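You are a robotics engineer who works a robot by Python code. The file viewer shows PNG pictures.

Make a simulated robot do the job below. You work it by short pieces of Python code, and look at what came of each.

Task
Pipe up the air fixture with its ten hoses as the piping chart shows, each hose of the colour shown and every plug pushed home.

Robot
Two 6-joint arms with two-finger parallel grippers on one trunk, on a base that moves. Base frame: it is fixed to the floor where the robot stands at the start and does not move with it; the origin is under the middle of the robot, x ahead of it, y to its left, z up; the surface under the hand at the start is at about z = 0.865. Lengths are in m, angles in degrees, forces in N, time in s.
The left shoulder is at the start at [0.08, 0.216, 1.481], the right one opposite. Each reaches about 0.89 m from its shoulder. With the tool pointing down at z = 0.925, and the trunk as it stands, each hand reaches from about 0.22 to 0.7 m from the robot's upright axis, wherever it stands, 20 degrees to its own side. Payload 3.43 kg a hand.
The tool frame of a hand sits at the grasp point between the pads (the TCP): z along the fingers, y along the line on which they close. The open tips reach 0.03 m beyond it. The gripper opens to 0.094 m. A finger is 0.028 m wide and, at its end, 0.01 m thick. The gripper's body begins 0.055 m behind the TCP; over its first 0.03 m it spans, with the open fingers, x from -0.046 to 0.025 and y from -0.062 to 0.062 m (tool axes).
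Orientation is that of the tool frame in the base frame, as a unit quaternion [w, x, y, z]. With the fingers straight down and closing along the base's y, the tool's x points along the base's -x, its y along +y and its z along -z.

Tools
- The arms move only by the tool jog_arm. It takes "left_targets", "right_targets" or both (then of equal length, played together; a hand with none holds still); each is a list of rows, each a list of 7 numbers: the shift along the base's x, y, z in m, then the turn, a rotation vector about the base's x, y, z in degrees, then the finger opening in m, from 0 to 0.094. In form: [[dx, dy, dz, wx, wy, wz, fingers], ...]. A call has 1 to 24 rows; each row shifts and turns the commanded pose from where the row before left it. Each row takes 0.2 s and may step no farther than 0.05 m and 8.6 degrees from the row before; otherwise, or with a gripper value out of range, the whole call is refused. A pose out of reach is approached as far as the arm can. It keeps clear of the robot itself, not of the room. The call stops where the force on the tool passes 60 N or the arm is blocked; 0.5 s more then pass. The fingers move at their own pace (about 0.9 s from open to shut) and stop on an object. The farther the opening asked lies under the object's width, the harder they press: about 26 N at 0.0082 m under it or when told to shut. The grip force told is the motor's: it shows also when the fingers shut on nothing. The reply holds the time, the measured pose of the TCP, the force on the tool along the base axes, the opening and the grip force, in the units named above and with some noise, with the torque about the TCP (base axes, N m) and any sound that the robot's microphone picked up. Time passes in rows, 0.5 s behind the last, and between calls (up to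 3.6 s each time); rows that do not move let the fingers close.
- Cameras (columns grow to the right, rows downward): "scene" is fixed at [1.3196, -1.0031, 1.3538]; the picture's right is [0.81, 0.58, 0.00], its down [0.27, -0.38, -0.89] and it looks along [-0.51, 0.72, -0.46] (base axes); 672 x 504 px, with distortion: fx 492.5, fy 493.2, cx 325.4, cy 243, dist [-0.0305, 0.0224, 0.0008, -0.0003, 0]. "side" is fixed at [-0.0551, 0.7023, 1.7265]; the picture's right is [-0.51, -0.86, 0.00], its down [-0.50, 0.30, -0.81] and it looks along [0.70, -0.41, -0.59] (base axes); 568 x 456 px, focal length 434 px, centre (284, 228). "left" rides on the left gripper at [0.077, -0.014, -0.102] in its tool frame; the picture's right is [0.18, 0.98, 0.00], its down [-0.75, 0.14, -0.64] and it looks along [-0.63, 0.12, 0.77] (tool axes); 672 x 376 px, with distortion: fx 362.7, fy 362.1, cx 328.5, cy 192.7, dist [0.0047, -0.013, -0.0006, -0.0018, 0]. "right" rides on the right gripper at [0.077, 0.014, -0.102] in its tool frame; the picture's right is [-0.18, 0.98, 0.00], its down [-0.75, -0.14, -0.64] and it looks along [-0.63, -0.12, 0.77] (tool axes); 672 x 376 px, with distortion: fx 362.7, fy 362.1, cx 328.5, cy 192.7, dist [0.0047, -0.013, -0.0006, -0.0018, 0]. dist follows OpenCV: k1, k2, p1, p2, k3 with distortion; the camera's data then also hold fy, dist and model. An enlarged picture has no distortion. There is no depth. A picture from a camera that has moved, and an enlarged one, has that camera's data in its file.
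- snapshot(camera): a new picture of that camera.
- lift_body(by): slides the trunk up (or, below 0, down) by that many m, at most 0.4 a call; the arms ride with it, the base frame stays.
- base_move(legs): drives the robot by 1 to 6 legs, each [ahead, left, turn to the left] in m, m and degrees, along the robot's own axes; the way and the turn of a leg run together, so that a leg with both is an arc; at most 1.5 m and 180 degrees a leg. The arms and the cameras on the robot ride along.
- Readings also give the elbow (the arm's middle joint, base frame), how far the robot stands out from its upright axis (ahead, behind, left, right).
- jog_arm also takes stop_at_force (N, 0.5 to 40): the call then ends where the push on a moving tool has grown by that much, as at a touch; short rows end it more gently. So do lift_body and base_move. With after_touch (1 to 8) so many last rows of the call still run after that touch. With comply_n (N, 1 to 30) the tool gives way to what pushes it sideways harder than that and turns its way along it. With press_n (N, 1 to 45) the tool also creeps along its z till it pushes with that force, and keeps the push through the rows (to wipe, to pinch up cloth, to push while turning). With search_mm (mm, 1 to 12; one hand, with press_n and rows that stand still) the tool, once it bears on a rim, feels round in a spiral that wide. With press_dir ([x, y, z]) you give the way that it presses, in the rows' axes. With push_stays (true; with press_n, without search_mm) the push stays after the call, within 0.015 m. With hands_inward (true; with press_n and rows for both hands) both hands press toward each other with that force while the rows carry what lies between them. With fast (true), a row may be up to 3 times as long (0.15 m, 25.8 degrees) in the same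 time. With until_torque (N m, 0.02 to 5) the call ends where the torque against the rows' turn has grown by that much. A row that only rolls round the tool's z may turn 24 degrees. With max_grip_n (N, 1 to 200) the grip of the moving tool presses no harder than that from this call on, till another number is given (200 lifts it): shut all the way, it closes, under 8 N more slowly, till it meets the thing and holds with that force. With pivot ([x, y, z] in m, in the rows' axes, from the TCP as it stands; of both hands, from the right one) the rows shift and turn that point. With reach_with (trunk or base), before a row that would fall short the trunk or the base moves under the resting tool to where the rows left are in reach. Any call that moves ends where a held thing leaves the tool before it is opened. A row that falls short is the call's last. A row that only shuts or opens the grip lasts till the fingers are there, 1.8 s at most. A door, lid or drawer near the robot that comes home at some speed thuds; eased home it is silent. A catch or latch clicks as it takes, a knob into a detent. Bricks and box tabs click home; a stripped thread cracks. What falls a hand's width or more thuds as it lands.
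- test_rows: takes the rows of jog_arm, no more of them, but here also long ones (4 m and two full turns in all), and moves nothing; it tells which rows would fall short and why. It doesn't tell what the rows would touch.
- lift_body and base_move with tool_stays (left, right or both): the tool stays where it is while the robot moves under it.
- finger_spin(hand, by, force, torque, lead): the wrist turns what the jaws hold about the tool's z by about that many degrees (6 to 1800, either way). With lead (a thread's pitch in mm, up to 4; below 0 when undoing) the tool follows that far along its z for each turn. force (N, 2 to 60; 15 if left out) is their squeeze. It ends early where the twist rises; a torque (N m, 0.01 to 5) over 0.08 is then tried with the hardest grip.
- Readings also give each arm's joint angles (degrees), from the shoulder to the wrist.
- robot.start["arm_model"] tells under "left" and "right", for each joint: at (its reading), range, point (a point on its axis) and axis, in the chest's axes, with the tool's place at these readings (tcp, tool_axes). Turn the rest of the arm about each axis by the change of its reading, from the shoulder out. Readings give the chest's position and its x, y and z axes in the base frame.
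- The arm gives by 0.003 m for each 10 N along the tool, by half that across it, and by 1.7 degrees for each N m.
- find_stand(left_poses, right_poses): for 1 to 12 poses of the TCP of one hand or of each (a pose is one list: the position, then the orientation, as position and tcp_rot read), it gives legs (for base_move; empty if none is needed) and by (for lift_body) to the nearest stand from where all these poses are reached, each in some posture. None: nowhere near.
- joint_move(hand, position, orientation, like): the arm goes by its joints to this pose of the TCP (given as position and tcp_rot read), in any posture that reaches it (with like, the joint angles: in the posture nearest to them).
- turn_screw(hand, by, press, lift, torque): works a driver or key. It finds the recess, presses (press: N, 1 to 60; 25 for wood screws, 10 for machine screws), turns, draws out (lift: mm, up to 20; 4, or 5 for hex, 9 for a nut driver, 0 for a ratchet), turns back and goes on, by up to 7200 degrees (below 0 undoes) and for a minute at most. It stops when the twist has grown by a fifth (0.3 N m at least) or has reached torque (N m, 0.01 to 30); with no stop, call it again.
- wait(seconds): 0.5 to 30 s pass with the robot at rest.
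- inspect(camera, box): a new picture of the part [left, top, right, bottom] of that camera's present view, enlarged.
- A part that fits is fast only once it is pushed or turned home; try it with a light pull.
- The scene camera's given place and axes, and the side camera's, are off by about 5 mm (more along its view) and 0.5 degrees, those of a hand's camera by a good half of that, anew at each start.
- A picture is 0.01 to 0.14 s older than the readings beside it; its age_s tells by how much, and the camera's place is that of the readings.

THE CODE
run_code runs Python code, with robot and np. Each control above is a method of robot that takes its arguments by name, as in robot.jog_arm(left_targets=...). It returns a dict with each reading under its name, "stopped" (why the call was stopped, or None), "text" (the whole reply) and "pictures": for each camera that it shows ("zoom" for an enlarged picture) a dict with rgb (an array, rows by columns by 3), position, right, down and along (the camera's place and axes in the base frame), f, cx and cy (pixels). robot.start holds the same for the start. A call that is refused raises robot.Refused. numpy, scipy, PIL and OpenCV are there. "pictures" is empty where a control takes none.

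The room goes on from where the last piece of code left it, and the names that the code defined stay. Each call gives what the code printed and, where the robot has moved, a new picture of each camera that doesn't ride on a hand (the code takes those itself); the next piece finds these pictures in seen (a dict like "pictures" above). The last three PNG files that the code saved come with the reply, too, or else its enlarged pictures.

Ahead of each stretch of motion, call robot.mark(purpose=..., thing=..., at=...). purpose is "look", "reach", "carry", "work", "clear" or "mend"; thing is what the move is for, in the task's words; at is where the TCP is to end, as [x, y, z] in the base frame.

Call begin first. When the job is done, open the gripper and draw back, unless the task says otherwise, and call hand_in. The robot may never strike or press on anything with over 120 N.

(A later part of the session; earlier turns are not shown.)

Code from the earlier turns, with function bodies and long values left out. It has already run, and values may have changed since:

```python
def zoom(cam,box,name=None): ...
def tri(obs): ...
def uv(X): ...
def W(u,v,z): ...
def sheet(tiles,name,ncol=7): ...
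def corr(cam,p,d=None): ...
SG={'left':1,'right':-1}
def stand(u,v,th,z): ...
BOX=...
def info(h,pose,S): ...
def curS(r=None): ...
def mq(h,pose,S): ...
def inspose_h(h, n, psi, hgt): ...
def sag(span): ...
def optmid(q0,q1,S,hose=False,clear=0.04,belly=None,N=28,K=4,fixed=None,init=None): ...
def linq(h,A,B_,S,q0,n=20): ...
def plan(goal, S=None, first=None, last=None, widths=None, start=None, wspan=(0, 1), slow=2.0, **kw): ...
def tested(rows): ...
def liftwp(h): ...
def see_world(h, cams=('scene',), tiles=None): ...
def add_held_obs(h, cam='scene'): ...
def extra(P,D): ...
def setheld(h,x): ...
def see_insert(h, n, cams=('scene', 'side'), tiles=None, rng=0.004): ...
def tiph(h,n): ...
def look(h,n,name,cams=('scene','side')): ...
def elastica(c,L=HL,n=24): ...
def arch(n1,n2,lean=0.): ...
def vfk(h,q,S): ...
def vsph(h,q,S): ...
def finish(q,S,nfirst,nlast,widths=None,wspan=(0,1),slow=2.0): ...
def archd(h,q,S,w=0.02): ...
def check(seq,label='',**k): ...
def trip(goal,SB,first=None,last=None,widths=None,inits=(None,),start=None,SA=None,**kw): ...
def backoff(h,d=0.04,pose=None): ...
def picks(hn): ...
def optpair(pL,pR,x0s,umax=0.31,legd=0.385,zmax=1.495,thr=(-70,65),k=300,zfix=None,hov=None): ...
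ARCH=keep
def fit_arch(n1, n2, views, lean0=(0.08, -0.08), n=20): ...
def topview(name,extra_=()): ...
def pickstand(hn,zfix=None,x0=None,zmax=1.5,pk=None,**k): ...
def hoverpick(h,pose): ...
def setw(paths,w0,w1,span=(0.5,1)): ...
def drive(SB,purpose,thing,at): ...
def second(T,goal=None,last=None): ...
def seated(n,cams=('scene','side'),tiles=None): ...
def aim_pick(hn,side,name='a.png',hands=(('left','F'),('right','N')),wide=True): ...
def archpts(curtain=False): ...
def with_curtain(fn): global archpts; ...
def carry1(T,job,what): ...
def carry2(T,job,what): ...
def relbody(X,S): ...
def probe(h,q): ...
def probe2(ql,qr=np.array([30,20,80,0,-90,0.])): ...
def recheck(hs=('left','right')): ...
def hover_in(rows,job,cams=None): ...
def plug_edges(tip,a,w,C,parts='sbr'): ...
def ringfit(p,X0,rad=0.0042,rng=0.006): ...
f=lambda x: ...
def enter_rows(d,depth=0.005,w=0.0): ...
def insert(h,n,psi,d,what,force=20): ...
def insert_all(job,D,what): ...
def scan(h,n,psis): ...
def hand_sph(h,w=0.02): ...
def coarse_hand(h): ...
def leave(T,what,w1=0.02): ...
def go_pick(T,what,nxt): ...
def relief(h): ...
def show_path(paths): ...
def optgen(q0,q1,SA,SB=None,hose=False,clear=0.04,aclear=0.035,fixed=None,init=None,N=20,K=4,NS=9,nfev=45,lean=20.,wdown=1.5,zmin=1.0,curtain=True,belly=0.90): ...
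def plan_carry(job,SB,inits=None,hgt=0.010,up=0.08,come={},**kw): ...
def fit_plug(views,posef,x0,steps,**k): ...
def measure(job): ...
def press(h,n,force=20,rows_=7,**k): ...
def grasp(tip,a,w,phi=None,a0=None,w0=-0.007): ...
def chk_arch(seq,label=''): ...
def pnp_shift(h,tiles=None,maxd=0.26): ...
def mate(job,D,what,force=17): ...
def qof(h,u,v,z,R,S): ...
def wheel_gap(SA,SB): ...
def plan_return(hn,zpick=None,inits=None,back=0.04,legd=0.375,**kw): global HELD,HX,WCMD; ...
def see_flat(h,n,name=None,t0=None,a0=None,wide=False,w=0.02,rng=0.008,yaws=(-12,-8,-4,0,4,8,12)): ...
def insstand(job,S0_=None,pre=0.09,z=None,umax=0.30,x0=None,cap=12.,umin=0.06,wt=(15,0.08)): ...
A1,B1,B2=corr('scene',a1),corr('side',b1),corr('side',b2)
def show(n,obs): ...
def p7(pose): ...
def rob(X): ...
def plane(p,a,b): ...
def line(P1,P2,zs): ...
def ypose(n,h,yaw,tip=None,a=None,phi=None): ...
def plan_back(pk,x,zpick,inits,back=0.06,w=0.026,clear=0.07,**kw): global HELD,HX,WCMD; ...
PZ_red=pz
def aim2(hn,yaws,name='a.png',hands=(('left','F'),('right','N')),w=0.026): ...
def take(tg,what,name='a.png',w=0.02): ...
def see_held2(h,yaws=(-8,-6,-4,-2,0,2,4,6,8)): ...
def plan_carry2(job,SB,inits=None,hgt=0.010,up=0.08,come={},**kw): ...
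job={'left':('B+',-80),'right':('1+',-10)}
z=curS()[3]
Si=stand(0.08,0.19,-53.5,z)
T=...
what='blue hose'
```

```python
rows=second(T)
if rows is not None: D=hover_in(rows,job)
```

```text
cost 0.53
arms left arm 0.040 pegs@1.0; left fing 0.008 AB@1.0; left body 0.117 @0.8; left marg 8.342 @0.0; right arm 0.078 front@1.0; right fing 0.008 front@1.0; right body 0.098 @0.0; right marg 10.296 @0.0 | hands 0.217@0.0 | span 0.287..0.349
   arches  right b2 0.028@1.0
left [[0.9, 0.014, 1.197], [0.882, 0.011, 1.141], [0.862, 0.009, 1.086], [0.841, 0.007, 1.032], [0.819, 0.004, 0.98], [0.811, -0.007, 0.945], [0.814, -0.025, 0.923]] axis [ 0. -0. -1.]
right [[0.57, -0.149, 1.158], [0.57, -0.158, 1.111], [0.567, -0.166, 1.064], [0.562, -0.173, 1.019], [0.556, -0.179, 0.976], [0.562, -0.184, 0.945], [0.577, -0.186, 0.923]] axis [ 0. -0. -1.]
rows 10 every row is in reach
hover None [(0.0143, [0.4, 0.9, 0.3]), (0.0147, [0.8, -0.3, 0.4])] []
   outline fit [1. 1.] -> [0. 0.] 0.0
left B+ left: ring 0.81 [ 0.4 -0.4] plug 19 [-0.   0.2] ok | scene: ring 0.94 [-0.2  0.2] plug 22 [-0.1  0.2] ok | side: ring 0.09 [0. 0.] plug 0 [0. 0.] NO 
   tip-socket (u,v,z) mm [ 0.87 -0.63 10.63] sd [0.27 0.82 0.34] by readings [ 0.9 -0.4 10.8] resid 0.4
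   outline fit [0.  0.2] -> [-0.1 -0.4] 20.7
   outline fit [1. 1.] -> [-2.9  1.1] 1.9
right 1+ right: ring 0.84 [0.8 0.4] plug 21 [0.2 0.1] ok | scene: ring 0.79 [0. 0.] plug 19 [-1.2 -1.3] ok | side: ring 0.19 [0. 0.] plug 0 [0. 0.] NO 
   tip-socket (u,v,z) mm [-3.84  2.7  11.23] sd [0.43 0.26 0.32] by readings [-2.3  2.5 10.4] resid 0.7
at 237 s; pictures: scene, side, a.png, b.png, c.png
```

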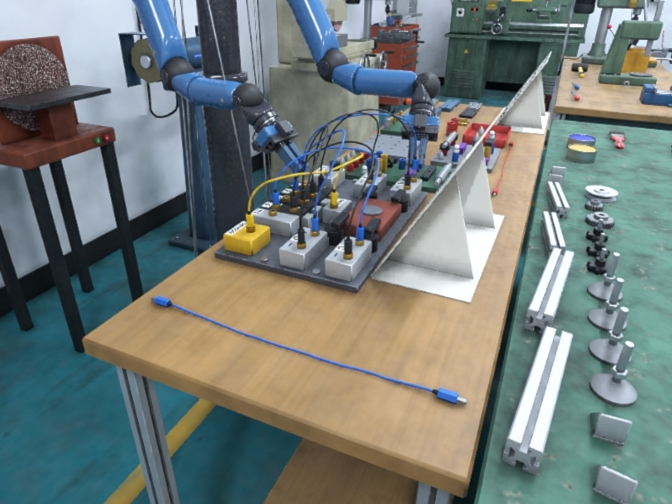

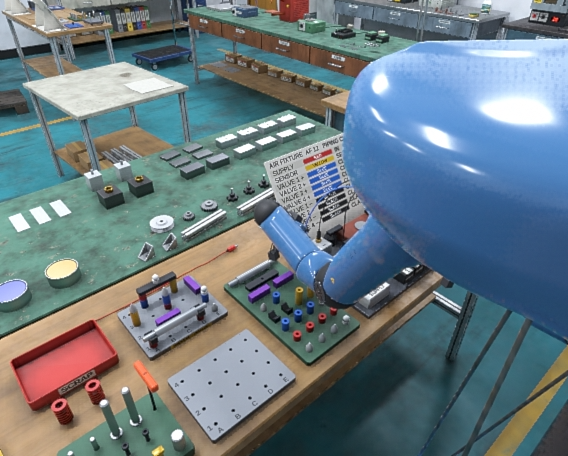

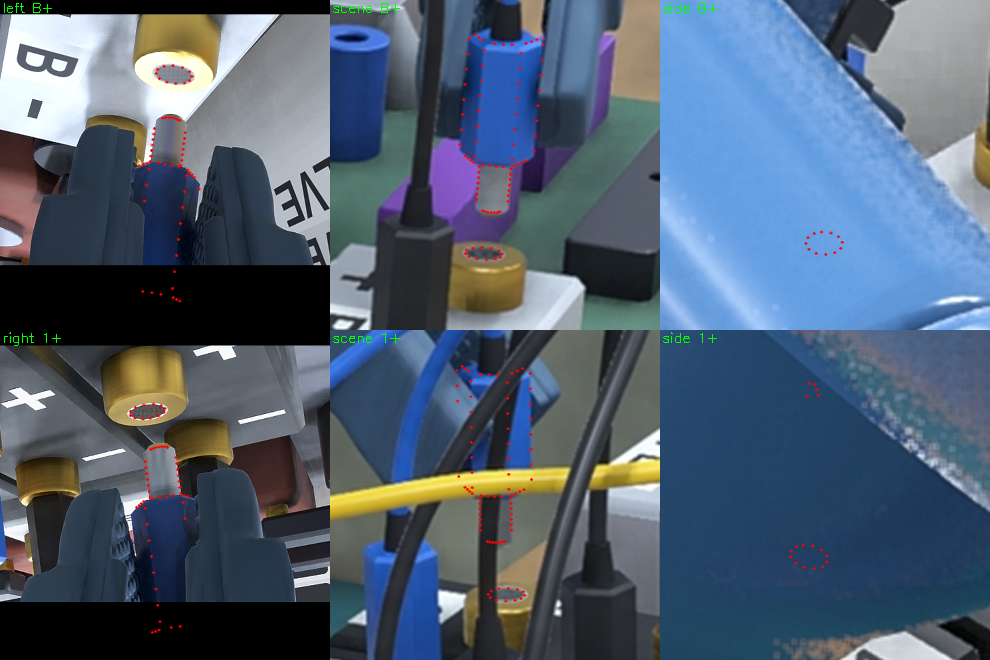

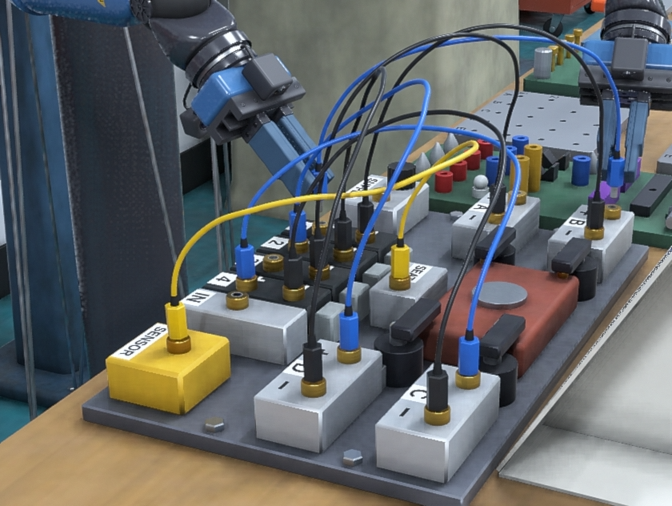

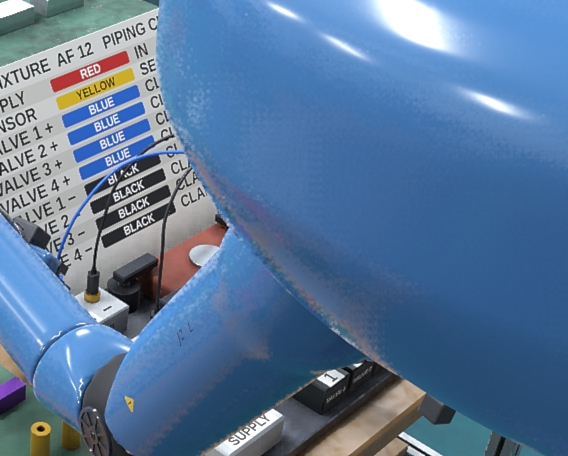

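```python
d,sd=pnp_shift('right');est=tiph('right','1+')+uv(d)*1000;print(np.round(est,1),np.round(uv(D['right'])*1000,1))
if np.abs(est-uv(D['right'])*1000)[:2].max()<1.3:
    D['right']=W(-0.0036,0.0027,0.0110);mate(job,D,'blue hose',force=18)
```

```text
right pnp ['3+', '1+', 'SUPPLY'] shift [-0.3 -0.5 -0.2] sd [0.43 0.24 0.26] resid 0.3
[-2.6  2.1 10.1] [-3.8  2.7 11.2]
left entered: depth -3.1 F [ 1.6 -0.8  2.4]
right entered: depth -3.1 F [-2.7  1.   3. ]
left B+ pressed: sank -8.9 F [-1.9, -0.2, 15.4] ['heard: snap'] None
right 1+ pressed: sank -9.6 F [-2.9, 2.0, 15.7] ['heard: snap'] None
ALL SNAPPED
at 242 s; pictures: scene, side, a.png
```

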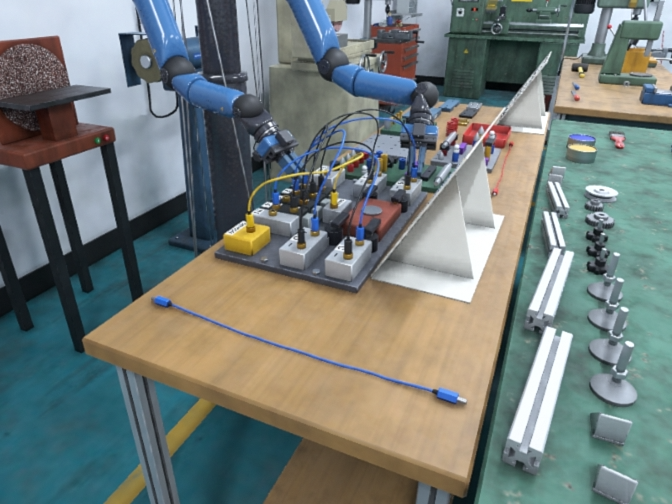

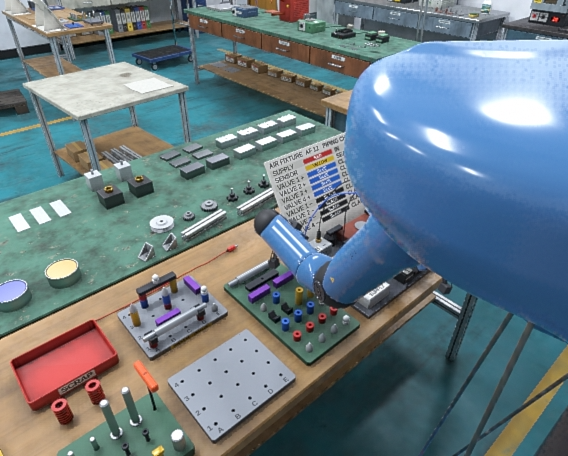

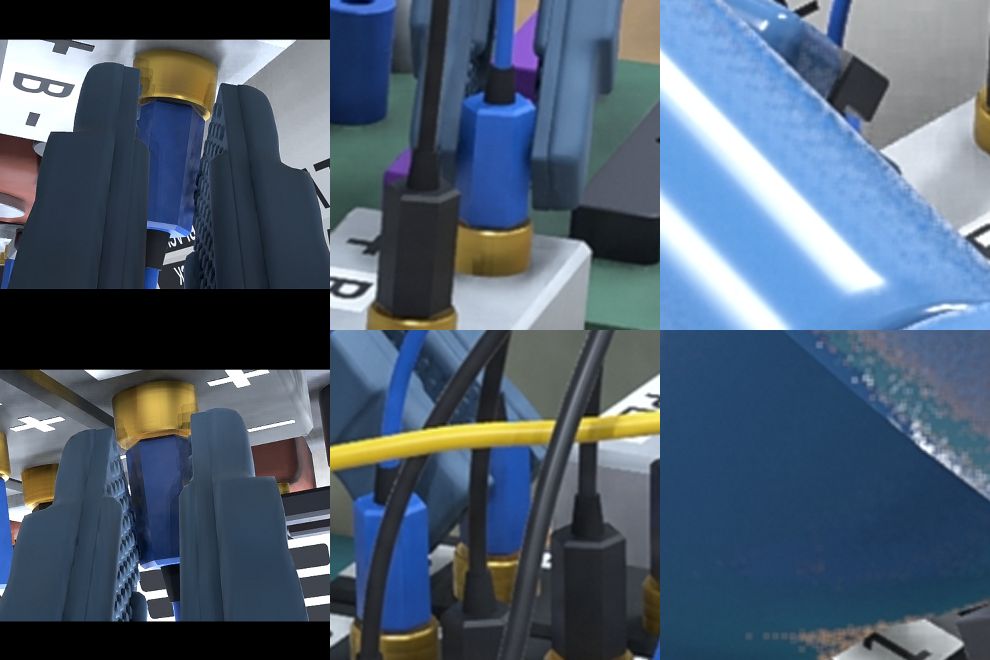

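```python
a=zoom('scene',[200,80,440,260],'a.png');b=zoom('side',[270,160,390,256],'b.png')
```

```text
at 242 s; pictures: a.png, b.png
```

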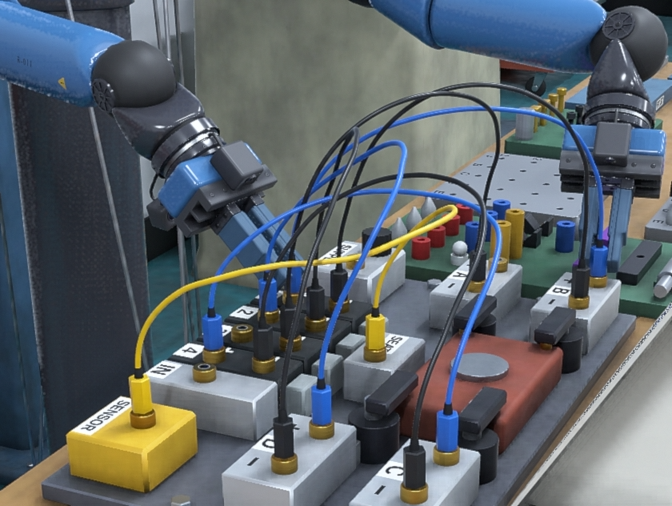

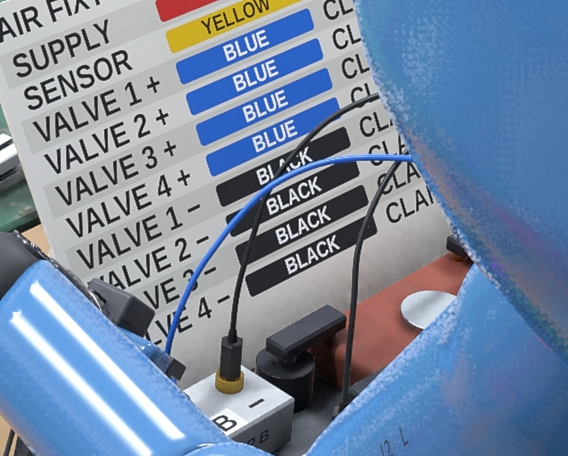

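```python
A_=corr('scene',a);Bs=corr('side',b)
ARCH['b3']=fit_arch('1+','B+',[(A_,[(295,240),(303,205),(325,170),(365,138),(410,119),(470,109),(520,113),(560,130),(590,165),(600,210)]),(Bs,[(170,340),(185,290),(220,235),(270,188),(320,163),(370,157),(410,159)])],lean0=(-0.04,))
topview('a.png')
def plan_lane(hn,yawL,yawR,x0,umax=0.316):
    pk={'left':ypose(hn+'F','left',yawL),'right':ypose(hn+'N','right',yawR)};z=curS()[3]
    x,m=optpair(pk['left'],pk['right'],[x0+(z,)],zfix=z,umax=umax,legd=0.375);S=stand(*x)
    print(yawL,yawR,np.round(x,3),round(m,1),[info(h,pk[h],S) for h in SG],[round(mq(h,hoverpick(h,pk[h]),S)) for h in SG]);return pk,x
for yl,yr in ((0,0),(8,0),(8,8),(8,-8),(-8,0)): plan_lane('b4',yl,yr,(0.31,-0.40,-54))
```

```text
1+ B+ cost 22.3 [[0.577, -0.186, 0.949], [0.588, -0.188, 0.994], [0.614, -0.191, 1.032], [0.649, -0.187, 1.062], [0.69, -0.174, 1.08], [0.732, -0.154, 1.086], [0.771, -0.13, 1.08], [0.799, -0.1, 1.059], [0.81, -0.065, 1.03], [0.813, -0.037, 0.994], [0.814, -0.025, 0.949]]
0 0 [  0.31   -0.4   -52.252   1.459] 6.5 ['[   7   36   28  -54  -39 -101] m=6 env lanes 0.024 body 0.117', '[ -41   38   28   -7 -109   -9] m=6 env lanes 0.031 body 0.098'] [20, 3]
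8 0 [  0.312  -0.381 -51.612   1.459] 6.6 ['[   6   36   29  -51  -34 -108] m=7 env lanes 0.024 body 0.117', '[ -39   38   29   -8 -108  -11] m=7 env lanes 0.031 body 0.099'] [20, 3]
8 8 [  0.316  -0.37  -53.262   1.459] 7.5 ['[   7   36   29  -51  -34 -108] m=7 env lanes 0.024 body 0.117', '[ -41   37   29  -13 -108  -18] m=7 env lanes 0.031 body 0.098'] [20, 5]
8 -8 [  0.316  -0.405 -53.402   1.459] 6.1 ['[  10   27   44  -43  -37 -119] m=22 env lanes 0.024 body 0.115', '[ -40   38   28   -3 -109   -4] m=6 env lanes 0.031 body 0.099'] [31, 2]
-8 0 [  0.316  -0.412 -54.34    1.459] 6.4 ['[  8  35  30 -54 -47 -95] m=8 env lanes 0.024 body 0.117', '[ -44   38   28   -6 -109   -8] m=6 env lanes 0.031 body 0.097'] [21, 2]
at 242 s; pictures: a.png
```

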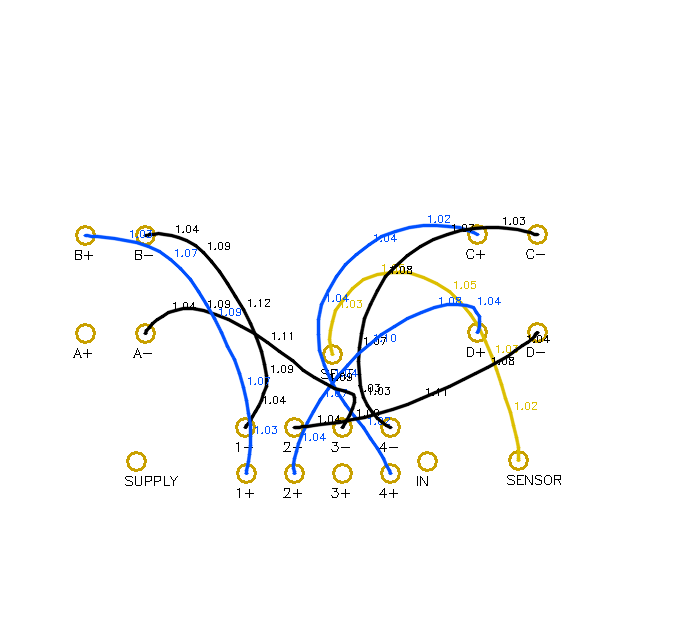

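```python
pk=picks('b4');z=curS()[3]
T=plan_back(pk,(0.311,-0.405,-53),z,w=0.02,clear=0.055,aclear=0.04,NS=17,inits=[{'left':np.array([20,10,125,0,-90,-90.]),'right':np.array([5,0,100,25,-90,-55.])},{'left':np.array([20,30,100,0,-90,-90.]),'right':np.array([-30,25,70,0,-90,-10.])}])
print(wheel_gap(curS(),T['SB']))
for h in SG: print(h,info(h,T['pk'][h],T['SB']),'| hover',info(h,T['goal'][h],T['SB']))
```

```text
cost 2.79
arms 1 left arm 0.016 pegs@0.0; left fing -0.001 AB@0.0; left body 0.117 @0.29; left marg 8.548 @1.0; right arm 0.056 front@0.0; right fing -0.001 front@0.0; right body 0.101 @0.0; right marg 9.863 @1.0 | hands 0.184@1.0 | span 0.286..0.393
   arches  left b3 0.002@0.02; right b3 0.002@0.02; left b3 0.026@0.2; right b3 0.025@0.2
left [[0.814, -0.024, 0.9], [0.81, -0.003, 0.923], [0.808, 0.014, 0.954], [0.814, -0.001, 1.003], [0.816, -0.033, 1.048], [0.814, -0.073, 1.092], [0.812, -0.115, 1.138]] axis [ 0.65  0.33 -0.69]
right [[0.579, -0.186, 0.901], [0.556, -0.182, 0.921], [0.525, -0.182, 0.94], [0.48, -0.197, 0.929], [0.457, -0.215, 0.905], [0.447, -0.231, 0.906], [0.426, -0.241, 0.958]] axis [-0.79 -0.19 -0.58]
drive left arm 0.120 chart@0.71; left fing 0.055 chart@0.58; left body 0.121 @0.88; left marg 8.548 @0.0; right arm 0.138 front@0.33; right fing 0.056 front@0.38; right body 0.103 @0.58; right marg 9.863 @0.0 | hands 0.184@0.92 | span 0.382..0.382
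   arches  all over 0.03
  leg [ 0.61  -0.171  0.499] umax 0.311 leg dist 0.438
arms 2 left arm 0.048 lanes@1.0; left fing 0.011 lanes@1.0; left body 0.115 @1.0; left marg 8.548 @0.0; right arm 0.055 lanes@1.0; right fing 0.011 lanes@1.0; right body 0.097 @1.0; right marg 0.800 @1.0 | hands 0.010@1.0 | span 0.369..0.444
   arches  all over 0.03
left [[1.042, -0.7, 1.138], [1.067, -0.703, 1.083], [1.088, -0.707, 1.033], [1.102, -0.709, 0.993], [1.105, -0.71, 0.957], [1.095, -0.706, 0.918], [1.084, -0.704, 0.881]] axis [ 1.   -0.03 -0.  ]
right [[0.657, -0.829, 0.958], [0.656, -0.812, 0.951], [0.653, -0.796, 0.946], [0.646, -0.78, 0.943], [0.629, -0.759, 0.932], [0.592, -0.728, 0.906], [0.547, -0.691, 0.882]] axis [-1.    0.02  0.  ]
rows 12 11
0.22316436672308393
left [   8   33   33  -52  -40 -104] m=11 env lanes 0.024 body 0.117 | hover [   8   30   45  -46  -46 -112] m=23 env lanes 0.048 body 0.115
right [ -43   38   27   -7 -108   -9] m=5 env lanes 0.031 body 0.098 | hover [ -43   43   23   -6 -108   -9] m=1 env lanes 0.055 body 0.097
at 242 s; pictures: none, as the robot has not moved
```

```python
ok=go_pick(T,'blue hose','blue hose (last one)')
if ok: tg=aim_pick('b4',0.0)
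a=zoom('scene',[200,80,440,260],'b.png');b=zoom('side',[300,130,490,282],'c.png')
```

```text
rows 12 every row is in reach
preload [[2.6, -1.9, 11.5], [-2.9, 2.0, 15.7]]
forces [0.1, -0.7, 0.3] [0.3, -0.7, -0.4] [] {'left': array([ 1.9, -1.7, -3.5]), 'right': array([-1.3, -0.7, -6.9])}
drive left arm 0.116 chart@0.71; left fing 0.050 chart@0.58; left body 0.121 @0.42; left marg 9.000 @0.0; right arm 0.132 front@0.33; right fing 0.051 front@0.38; right body 0.103 @0.08; right marg 10.200 @0.0 | hands 0.181@0.17 | span 0.385..0.385
   arches  all over 0.03
  leg [ 0.608 -0.173  0.495] umax 0.311 leg dist 0.438
landed [  0.311  -0.4   -52.96    1.46 ] aim [  0.311  -0.405 -53.      1.459] None []
cost 1.29
arms left arm 0.048 lanes@1.0; left fing 0.011 lanes@1.0; left body 0.116 @1.0; left marg 8.876 @0.0; right arm 0.055 lanes@1.0; right fing 0.011 lanes@1.0; right body 0.098 @1.0; right marg -1.517 @1.0 | hands 0.012@1.0 | span 0.366..0.444
   arches  all over 0.03
left [[1.042, -0.694, 1.134], [1.059, -0.696, 1.082], [1.072, -0.698, 1.035], [1.084, -0.698, 0.99], [1.091, -0.699, 0.948], [1.092, -0.701, 0.91], [1.084, -0.704, 0.881]] axis [ 1.   -0.03  0.  ]
right [[0.656, -0.823, 0.95], [0.652, -0.813, 0.947], [0.646, -0.802, 0.945], [0.638, -0.789, 0.941], [0.619, -0.766, 0.929], [0.586, -0.73, 0.906], [0.547, -0.691, 0.882]] axis [-1.    0.02  0.  ]
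rows 11 every row is in reach
hover None [-0.6, 0.5, -0.5] [-0.7, 0.3, 0.0]
left b4F seen off [-0.4  0.3  0. ] yaw 0.3 score 20.7
right b4N seen off [-0.9  0.1  0. ] yaw -0.4 score 21.9
at 255 s; pictures: scene, side, a.png, b.png, c.png
```

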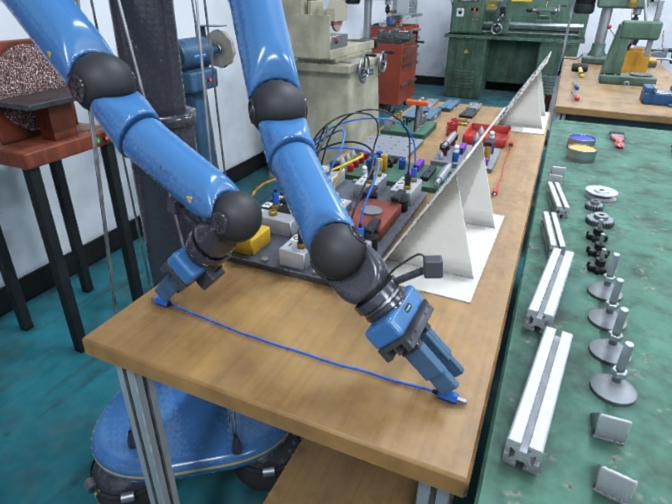

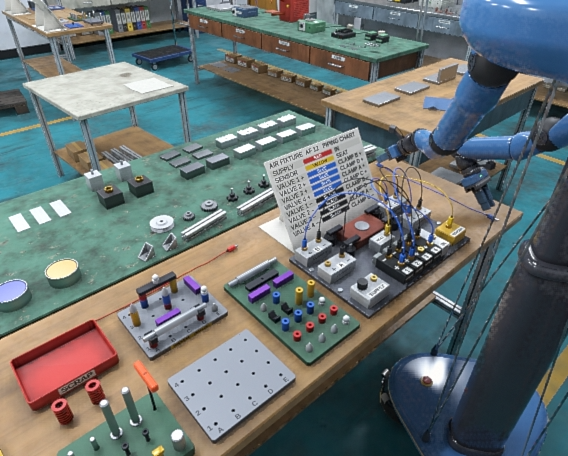

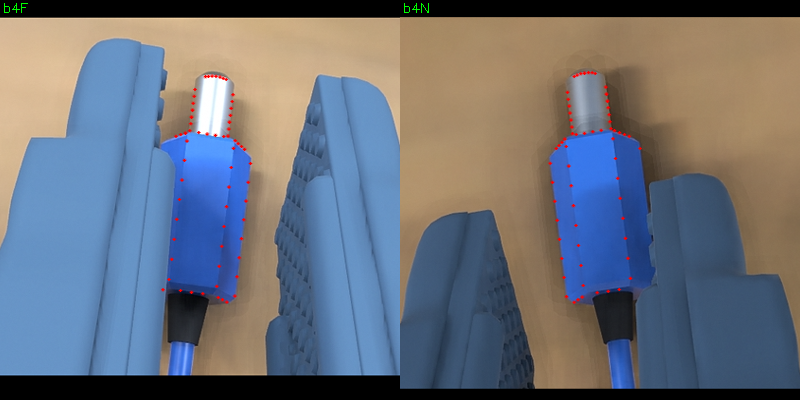

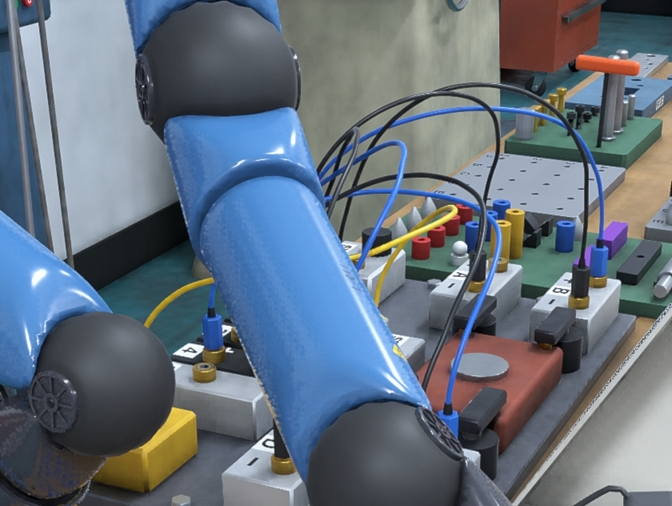

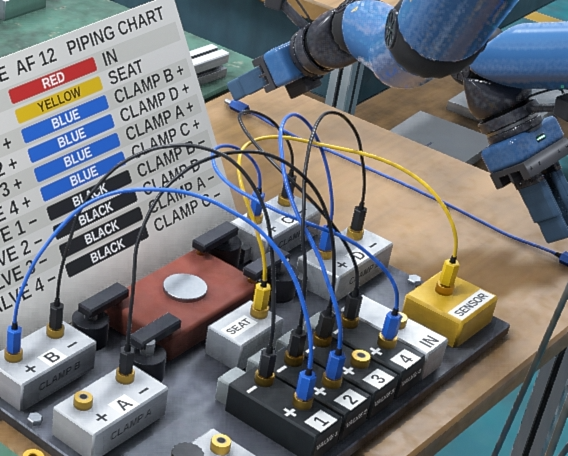

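```python
ok=take(tg,'blue hose (last one)');print(ok)
del BOX['lanes']
scan('left','A+',(-100,-85,-70,-55));scan('right','3+',(-30,-15,0,15,30))
z=curS()[3]
for job in ({'left':('A+',-75),'right':('3+',0)},{'left':('A+',-65),'right':('3+',0)}):
    for x in ((0.07,0.05,-53),(0.07,0.10,-53),(0.07,0.05,-48),(0.12,0.05,-53)):
        S=stand(*x,z);print(x,[info(h,inspose_h(h,n,p,-0.012),S) for h,(n,p) in job.items()],[round(mq(h,backoff(h,0.09,inspose_h(h,n,p,0.02)),S)) for h,(n,p) in job.items()])
```

```text
descend left arm 0.024 lanes@1.0; left fing -0.013 lanes@0.98; left body 0.115 @0.0; left marg 8.460 @1.0; right arm 0.031 lanes@1.0; right fing -0.013 lanes@0.98; right body 0.098 @0.0; right marg 2.262 @0.41 | hands 0.011@0.0 | span 0.444..0.467
   arches  all over 0.03
rows 6 every row is in reach
down None {'left': array([ 1. , -0.2,  0.4]), 'right': array([ 0.4, -1.2,  0.2])} {'left': array([1. , 1.5, 0.1]), 'right': array([0.4, 1.8, 1.1])} 1.4591
grip [(0.0149, 25.8, [0.2, -0.1, 1.4]), (0.0147, 25.9, [-0.6, -0.2, -0.7])]
left held: along -0.6 w 0.1 y -0.1 mm pitch 1.8 yaw 0.0 roll 1 score 22.4
right held: along -0.1 w -2.2 y -0.1 mm pitch 1.6 yaw -0.4 roll 1 score 21.8
True
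left A+ -100 {} pegs 0.02
left A+ -85 {} pegs 0.02
left A+ -70 {} pegs 0.02
left A+ -55 {'k3': 0.039} pegs 0.02
right 3+ -30 {'b1': 0.022, 'b2': 0.01, 'k2': 0.037, 'k3': 0.028} front 0.052
right 3+ -15 {'b1': 0.019, 'b2': 0.016, 'k2': 0.039, 'k3': 0.032} front 0.056
right 3+ 0 {'b1': 0.018, 'b2': 0.018, 'k3': 0.036} front 0.062
right 3+ 15 {'b1': 0.016, 'k1': 0.039, 'b2': 0.019, 'k3': 0.032} front 0.056
right 3+ 30 {'b1': 0.01, 'k1': 0.037, 'b2': 0.021, 'k3': 0.028} front 0.052
(0.07, 0.05, -53) ['[ 55   4  91  41 -85 -77] m=30 env pegs 0.018 body 0.108', '[-36  20  67  19 -43 -26] m=26 env front 0.062 body 0.101'] [11, 29]
(0.07, 0.1, -53) ['[ 48   5  91  40 -81 -71] m=34 env pegs 0.018 body 0.108', '[-30  23  62  24 -43 -34] m=32 env front 0.062 body 0.102'] [15, 35]
(0.07, 0.05, -48) ['[ 47   5  90  41 -83 -75] m=32 env pegs 0.018 body 0.109', '[-32  17  73  17 -44 -24] m=30 env front 0.062 body 0.102'] [13, 33]
(0.12, 0.05, -53) ['[ 56  -3 100  41 -86 -77] m=29 env pegs 0.018 body 0.103', '[-34  12  79  19 -47 -26] m=28 env front 0.062 body 0.101'] [9, 31]
(0.07, 0.05, -53) ['[ 54   0  96  39 -79 -68] m=36 env pegs 0.018 body 0.105', '[-36  20  67  19 -43 -26] m=26 env front 0.062 body 0.101'] [17, 29]
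(0.07, 0.1, -53) ['[ 46   1  95  37 -74 -61] m=41 env pegs 0.018 body 0.106', '[-30  23  62  24 -43 -34] m=32 env front 0.062 body 0.102'] [22, 35]
(0.07, 0.05, -48) ['[ 46   1  95  38 -77 -66] m=38 env pegs 0.018 body 0.106', '[-32  17  73  17 -44 -24] m=30 env front 0.062 body 0.102'] [19, 33]
(0.12, 0.05, -53) ['[ 54  -8 104  39 -79 -68] m=36 env pegs 0.018 body 0.090', '[-34  12  79  19 -47 -26] m=28 env front 0.062 body 0.101'] [16, 31]
at 257 s; pictures: scene, side, a.png
```

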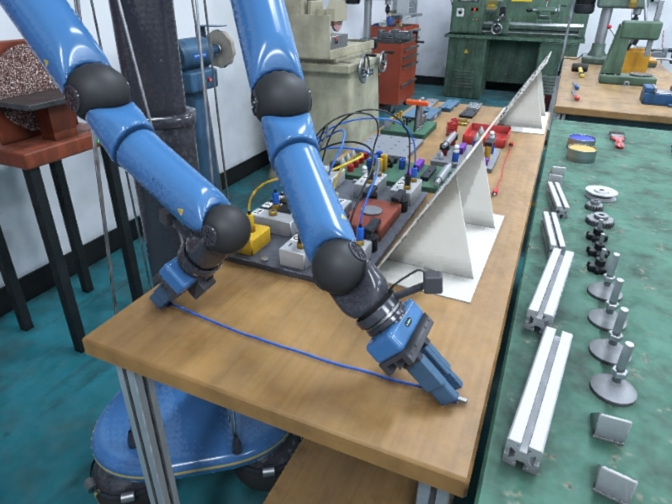

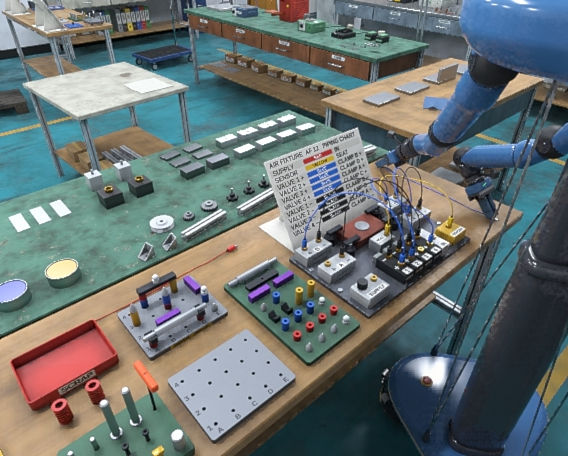

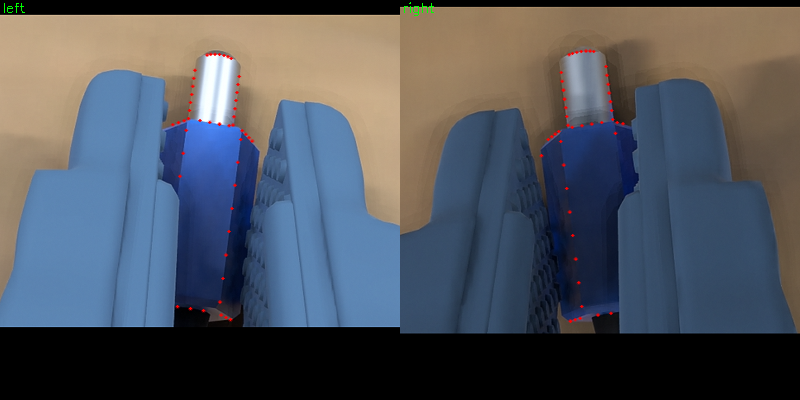

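```python
job={'left':('A+',-75),'right':('3+',0)}
Si=stand(0.07,0.11,-52.5,z)
T=plan_carry(job,Si,come={'left':(0.03,0.035),'right':(0.03,0.035)},zmin=1.135,lean=15,clear=0.07,aclear=0.045,NS=19,up=0.2)
```

```text
cost 6.98
arms 1 left arm 0.040 table@0.0; left fing 0.003 table@0.0; left body 0.115 @0.14; left marg 7.990 @1.0; right arm 0.048 table@0.0; right fing 0.003 table@0.0; right body 0.097 @1.0; right marg 3.431 @0.14 | hands 0.020@0.14 | span 0.370..0.467
   arches  all over 0.03
left [[1.084, -0.703, 0.858], [1.088, -0.696, 0.904], [1.096, -0.662, 0.967], [1.116, -0.61, 1.03], [1.128, -0.52, 1.107], [1.132, -0.455, 1.154], [1.16, -0.4, 1.199]] axis [ 0.04  0.21 -0.98]
right [[0.524, -0.688, 0.858], [0.547, -0.696, 0.885], [0.592, -0.732, 0.911], [0.648, -0.758, 0.943], [0.734, -0.754, 0.996], [0.804, -0.722, 1.06], [0.875, -0.665, 1.158]] axis [-0.41 -0.02 -0.91]
drive left arm 0.126 chart@0.0; left fing 0.071 chart@0.71; left body 0.129 @1.0; left marg 7.990 @0.0; right arm 0.244 chart@0.25; right fing 0.188 chart@0.25; right body 0.097 @0.58; right marg 18.260 @0.0 | hands 0.231@0.38 | span 0.370..0.370
   arches  all over 0.03
  leg [-0.551  0.117  0.456] umax 0.31 leg dist 0.443
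arms 2 left arm 0.040 pegs@1.0; left fing 0.008 AB@1.0; left body 0.108 @0.84; left marg 7.990 @0.0; right arm 0.081 front@1.0; right fing 0.008 front@1.0; right body 0.097 @0.0; right marg 18.260 @0.0 | hands 0.231@0.0 | span 0.292..0.370
   arches  right b2 0.026@1.0
left [[0.92, 0.116, 1.199], [0.852, 0.088, 1.178], [0.789, 0.056, 1.141], [0.746, 0.028, 1.08], [0.722, 0.011, 1.008], [0.711, -0.004, 0.949], [0.716, -0.025, 0.923]] axis [-0.  0. -1.]
right [[0.636, -0.151, 1.158], [0.61, -0.192, 1.123], [0.577, -0.235, 1.086], [0.561, -0.271, 1.038], [0.552, -0.283, 0.989], [0.555, -0.282, 0.949], [0.577, -0.282, 0.923]] axis [-0. -0. -1.]
rows 21 12
at 257 s; pictures: none, as the robot has not moved
```

```python
what='blue hose (last one)'
ok=carry1(T,job,what) and carry2(T,job,what)
sheet(recheck(),'a.png',2)
zoom('scene',[200,0,480,210],'b.png')
```

```text
rows 21 every row is in reach
lifted None [(0.0149, [0.4, -0.8, -1.0]), (0.0147, [-0.4, 0.5, -0.2])] []
drive left arm 0.125 chart@0.0; left fing 0.071 chart@0.71; left body 0.129 @0.29; left marg 8.600 @0.0; right arm 0.245 chart@0.25; right fing 0.190 chart@0.25; right body 0.097 @0.12; right marg 18.300 @0.0 | hands 0.233@0.0 | span 0.372..0.372
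   arches  all over 0.03
  leg [-0.551  0.117  0.46 ] umax 0.311 leg dist 0.442
landed [  0.066   0.116 -52.733   1.458] aim [  0.07    0.11  -52.5     1.459] None []
left held: along 0.4 w -2.0 y 0.2 mm pitch 6.1 yaw 0.2 roll 1 score 21.6
right held: along -0.2 w -1.2 y 0.0 mm pitch 6.3 yaw -0.7 roll 1 score 22.6
at 266 s; pictures: scene, side, a.png, b.png
```

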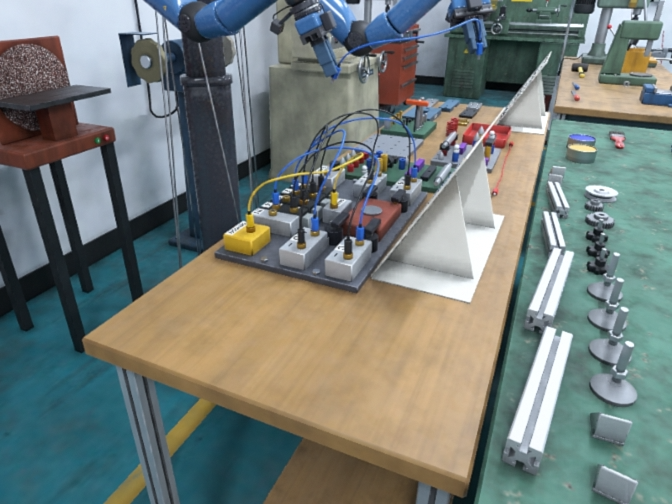

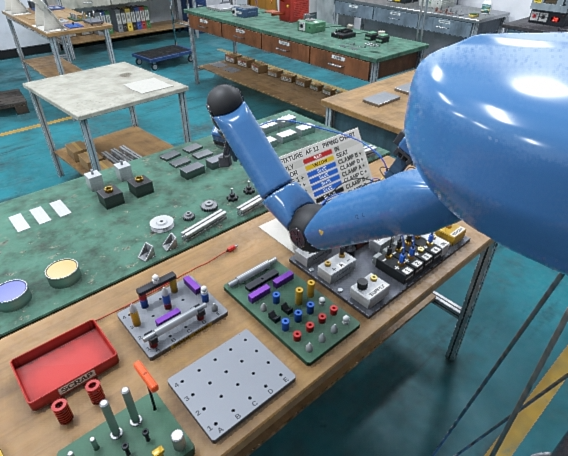

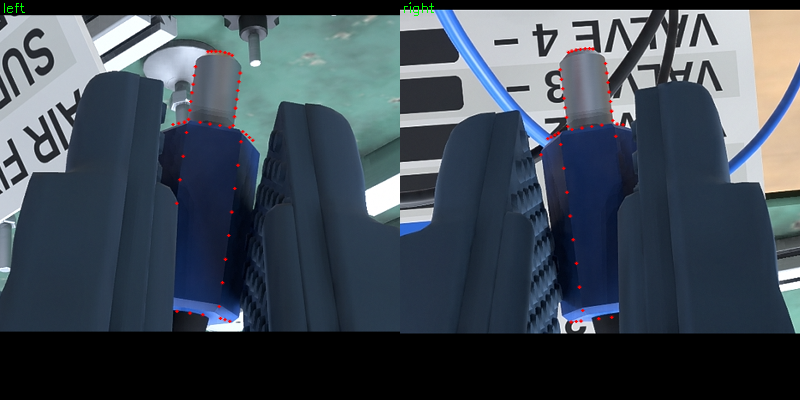

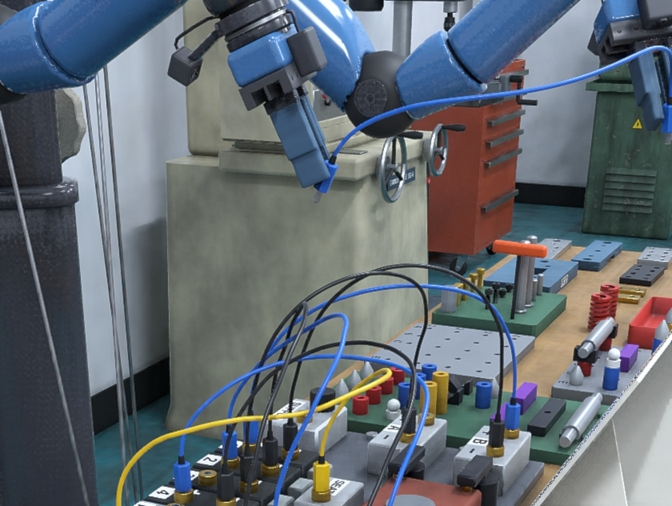

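```python
rows=second(T)
if rows is not None: D=hover_in(rows,job)
```

```text
cost 1.02
arms left arm 0.040 pegs@1.0; left fing 0.008 AB@1.0; left body 0.108 @0.82; left marg 8.324 @0.08; right arm 0.081 front@1.0; right fing 0.008 front@1.0; right body 0.097 @0.0; right marg 18.644 @0.0 | hands 0.232@0.0 | span 0.292..0.370
   arches  right b2 0.026@1.0
left [[0.917, 0.116, 1.197], [0.858, 0.087, 1.159], [0.803, 0.06, 1.114], [0.759, 0.035, 1.058], [0.726, 0.014, 0.995], [0.711, -0.006, 0.947], [0.716, -0.025, 0.923]] axis [-0.  0. -1.]
right [[0.633, -0.151, 1.157], [0.605, -0.19, 1.124], [0.576, -0.229, 1.087], [0.557, -0.261, 1.041], [0.549, -0.278, 0.988], [0.557, -0.282, 0.947], [0.577, -0.282, 0.923]] axis [ 0. -0. -1.]
rows 12 every row is in reach
hover None [(0.0149, [0.4, -0.5, 0.5]), (0.0147, [0.4, 0.2, 0.1])] []
   outline fit [1. 1.] -> [ 0.7 -0.3] 19.6
   outline fit [1. 1.] -> [-1.7 -2.2] 7.7
left A+ left: ring 0.82 [-0.8  2. ] plug 22 [ 0.1 -0.1] ok | scene: ring 0.79 [0. 0.] plug 21 [-0.1 -1.5] ok | side: ring 0.04 [0. 0.] plug 0 [0. 0.] NO 
   tip-socket (u,v,z) mm [-1.77  1.62 11.26] sd [0.33 0.81 0.34] by readings [-1.4  1.1 10. ] resid 0.7
   outline fit [-1. -1.] -> [-1.5 -0.5] 2.0
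right 3+ right: ring 0.89 [ 1.  -0.4] plug 23 [0.2 0.3] ok | scene: ring 0.94 [ 0.4 -0.2] plug 21 [ 0.1 -0.5] ok | side: ring -0.27 [0. 0.] plug 4 [-4.7  4.7] NO 
   tip-socket (u,v,z) mm [-2.27  2.32 12.97] sd [0.41 0.21 0.33] by readings [-1.8  1.6 12.7] resid 0.2
at 269 s; pictures: scene, side, a.png, b.png, c.png
```

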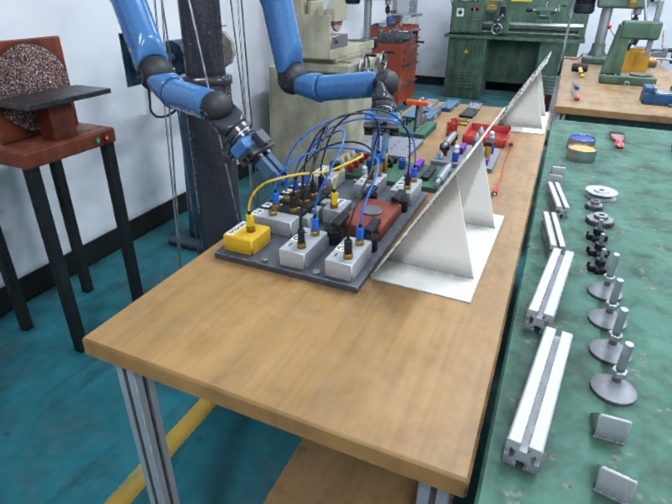

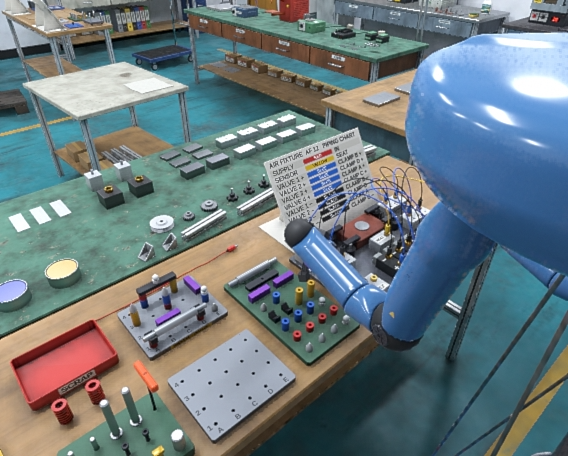

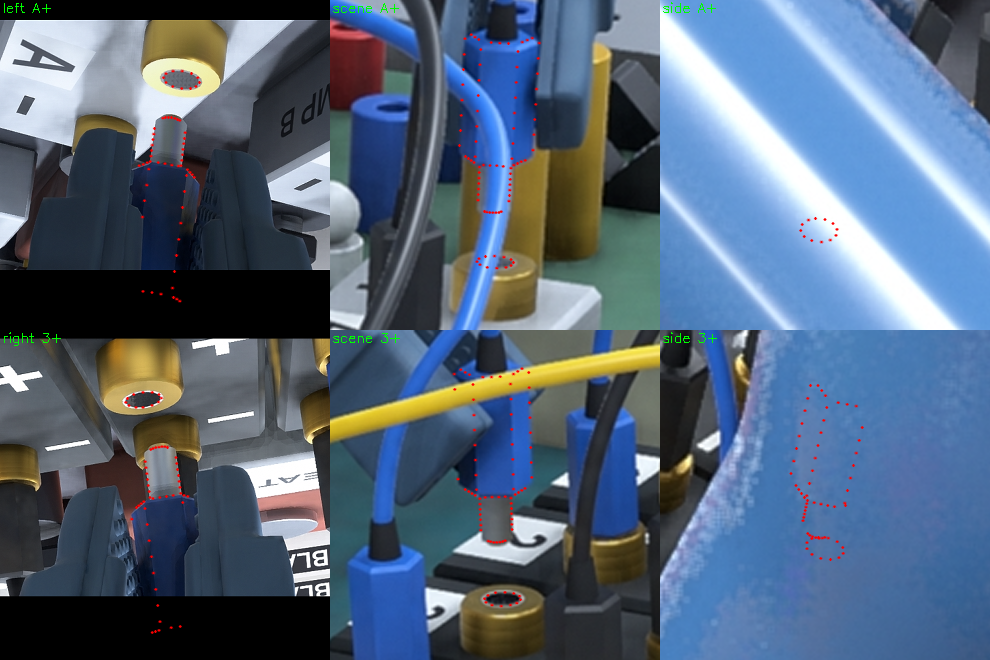

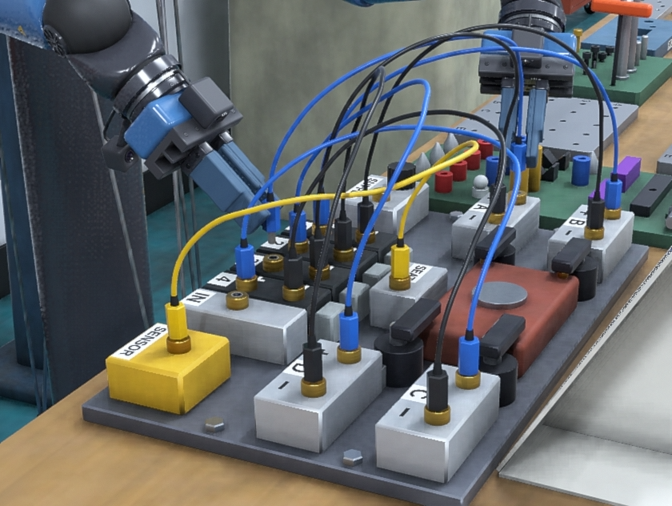

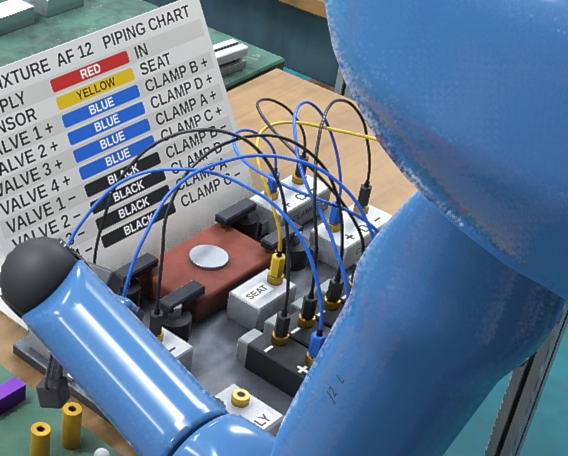

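```python
D['left']=W(-0.0017,0.0012,0.0109)
mate(job,D,'blue hose',force=18)
```

```text
left entered: depth -3.3 F [-2.  -2.4  4.2]
right entered: depth -3.7 F [-1.2  1.9  4.5]
left A+ pressed: sank -8.1 F [-2.9, -3.5, 14.0] ['heard: snap'] None
right 3+ pressed: sank -8.0 F [-1.8, 3.8, 15.6] ['heard: snap'] None
ALL SNAPPED
at 274 s; pictures: scene, side, a.png
```

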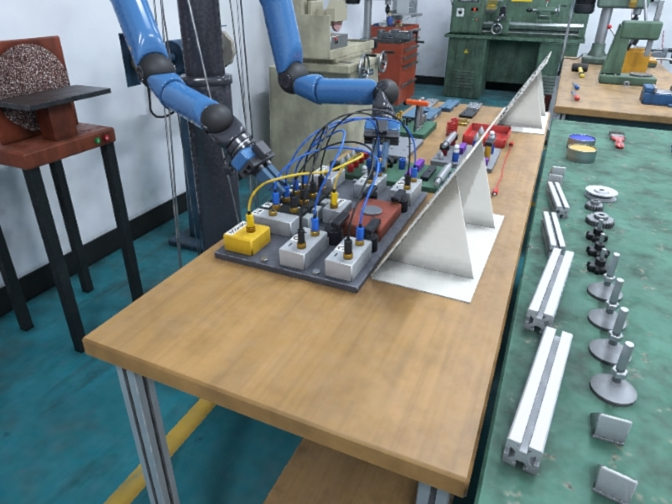

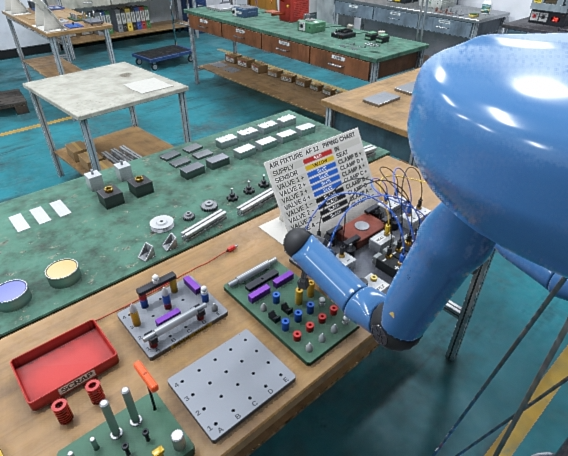

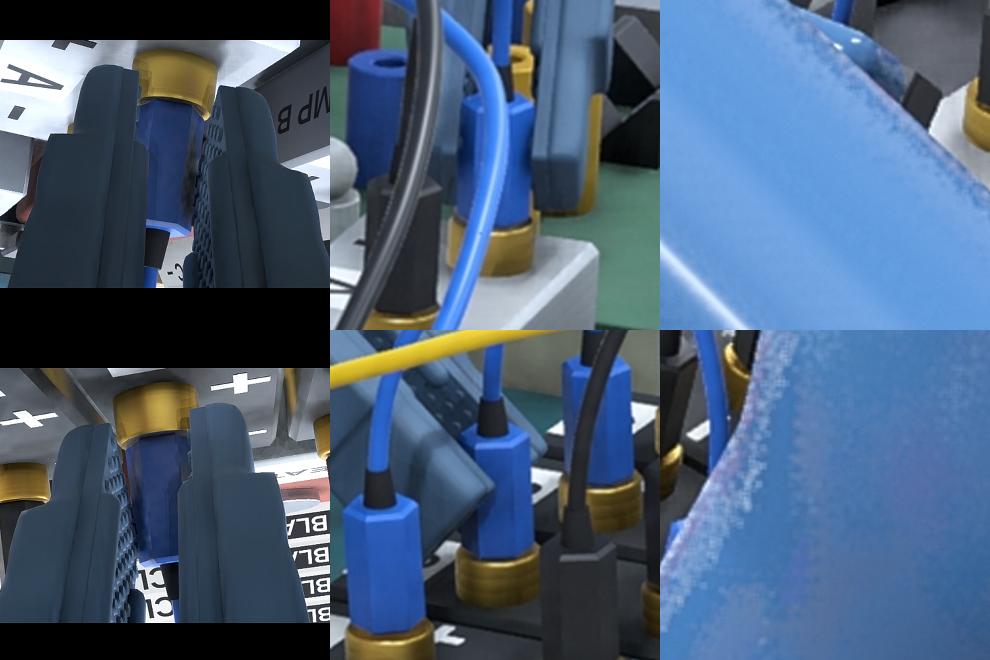

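```python
a=zoom('scene',[200,80,440,260],'a.png');b=zoom('side',[300,140,450,260],'b.png')
X,e=tri([(B2,292,329),(PZ_red,219,213)]);print('rim corner',np.round(uv(X),4),e)
print(np.round(uv(PZ_red['position']),3))
zoom('left',[230,70,430,270],'c.png')
```

```text
rim corner [0.9794 0.565  0.8806] [0.0002 0.0002]
[1.034 0.497 1.224]
at 274 s; pictures: a.png, b.png, c.png
```

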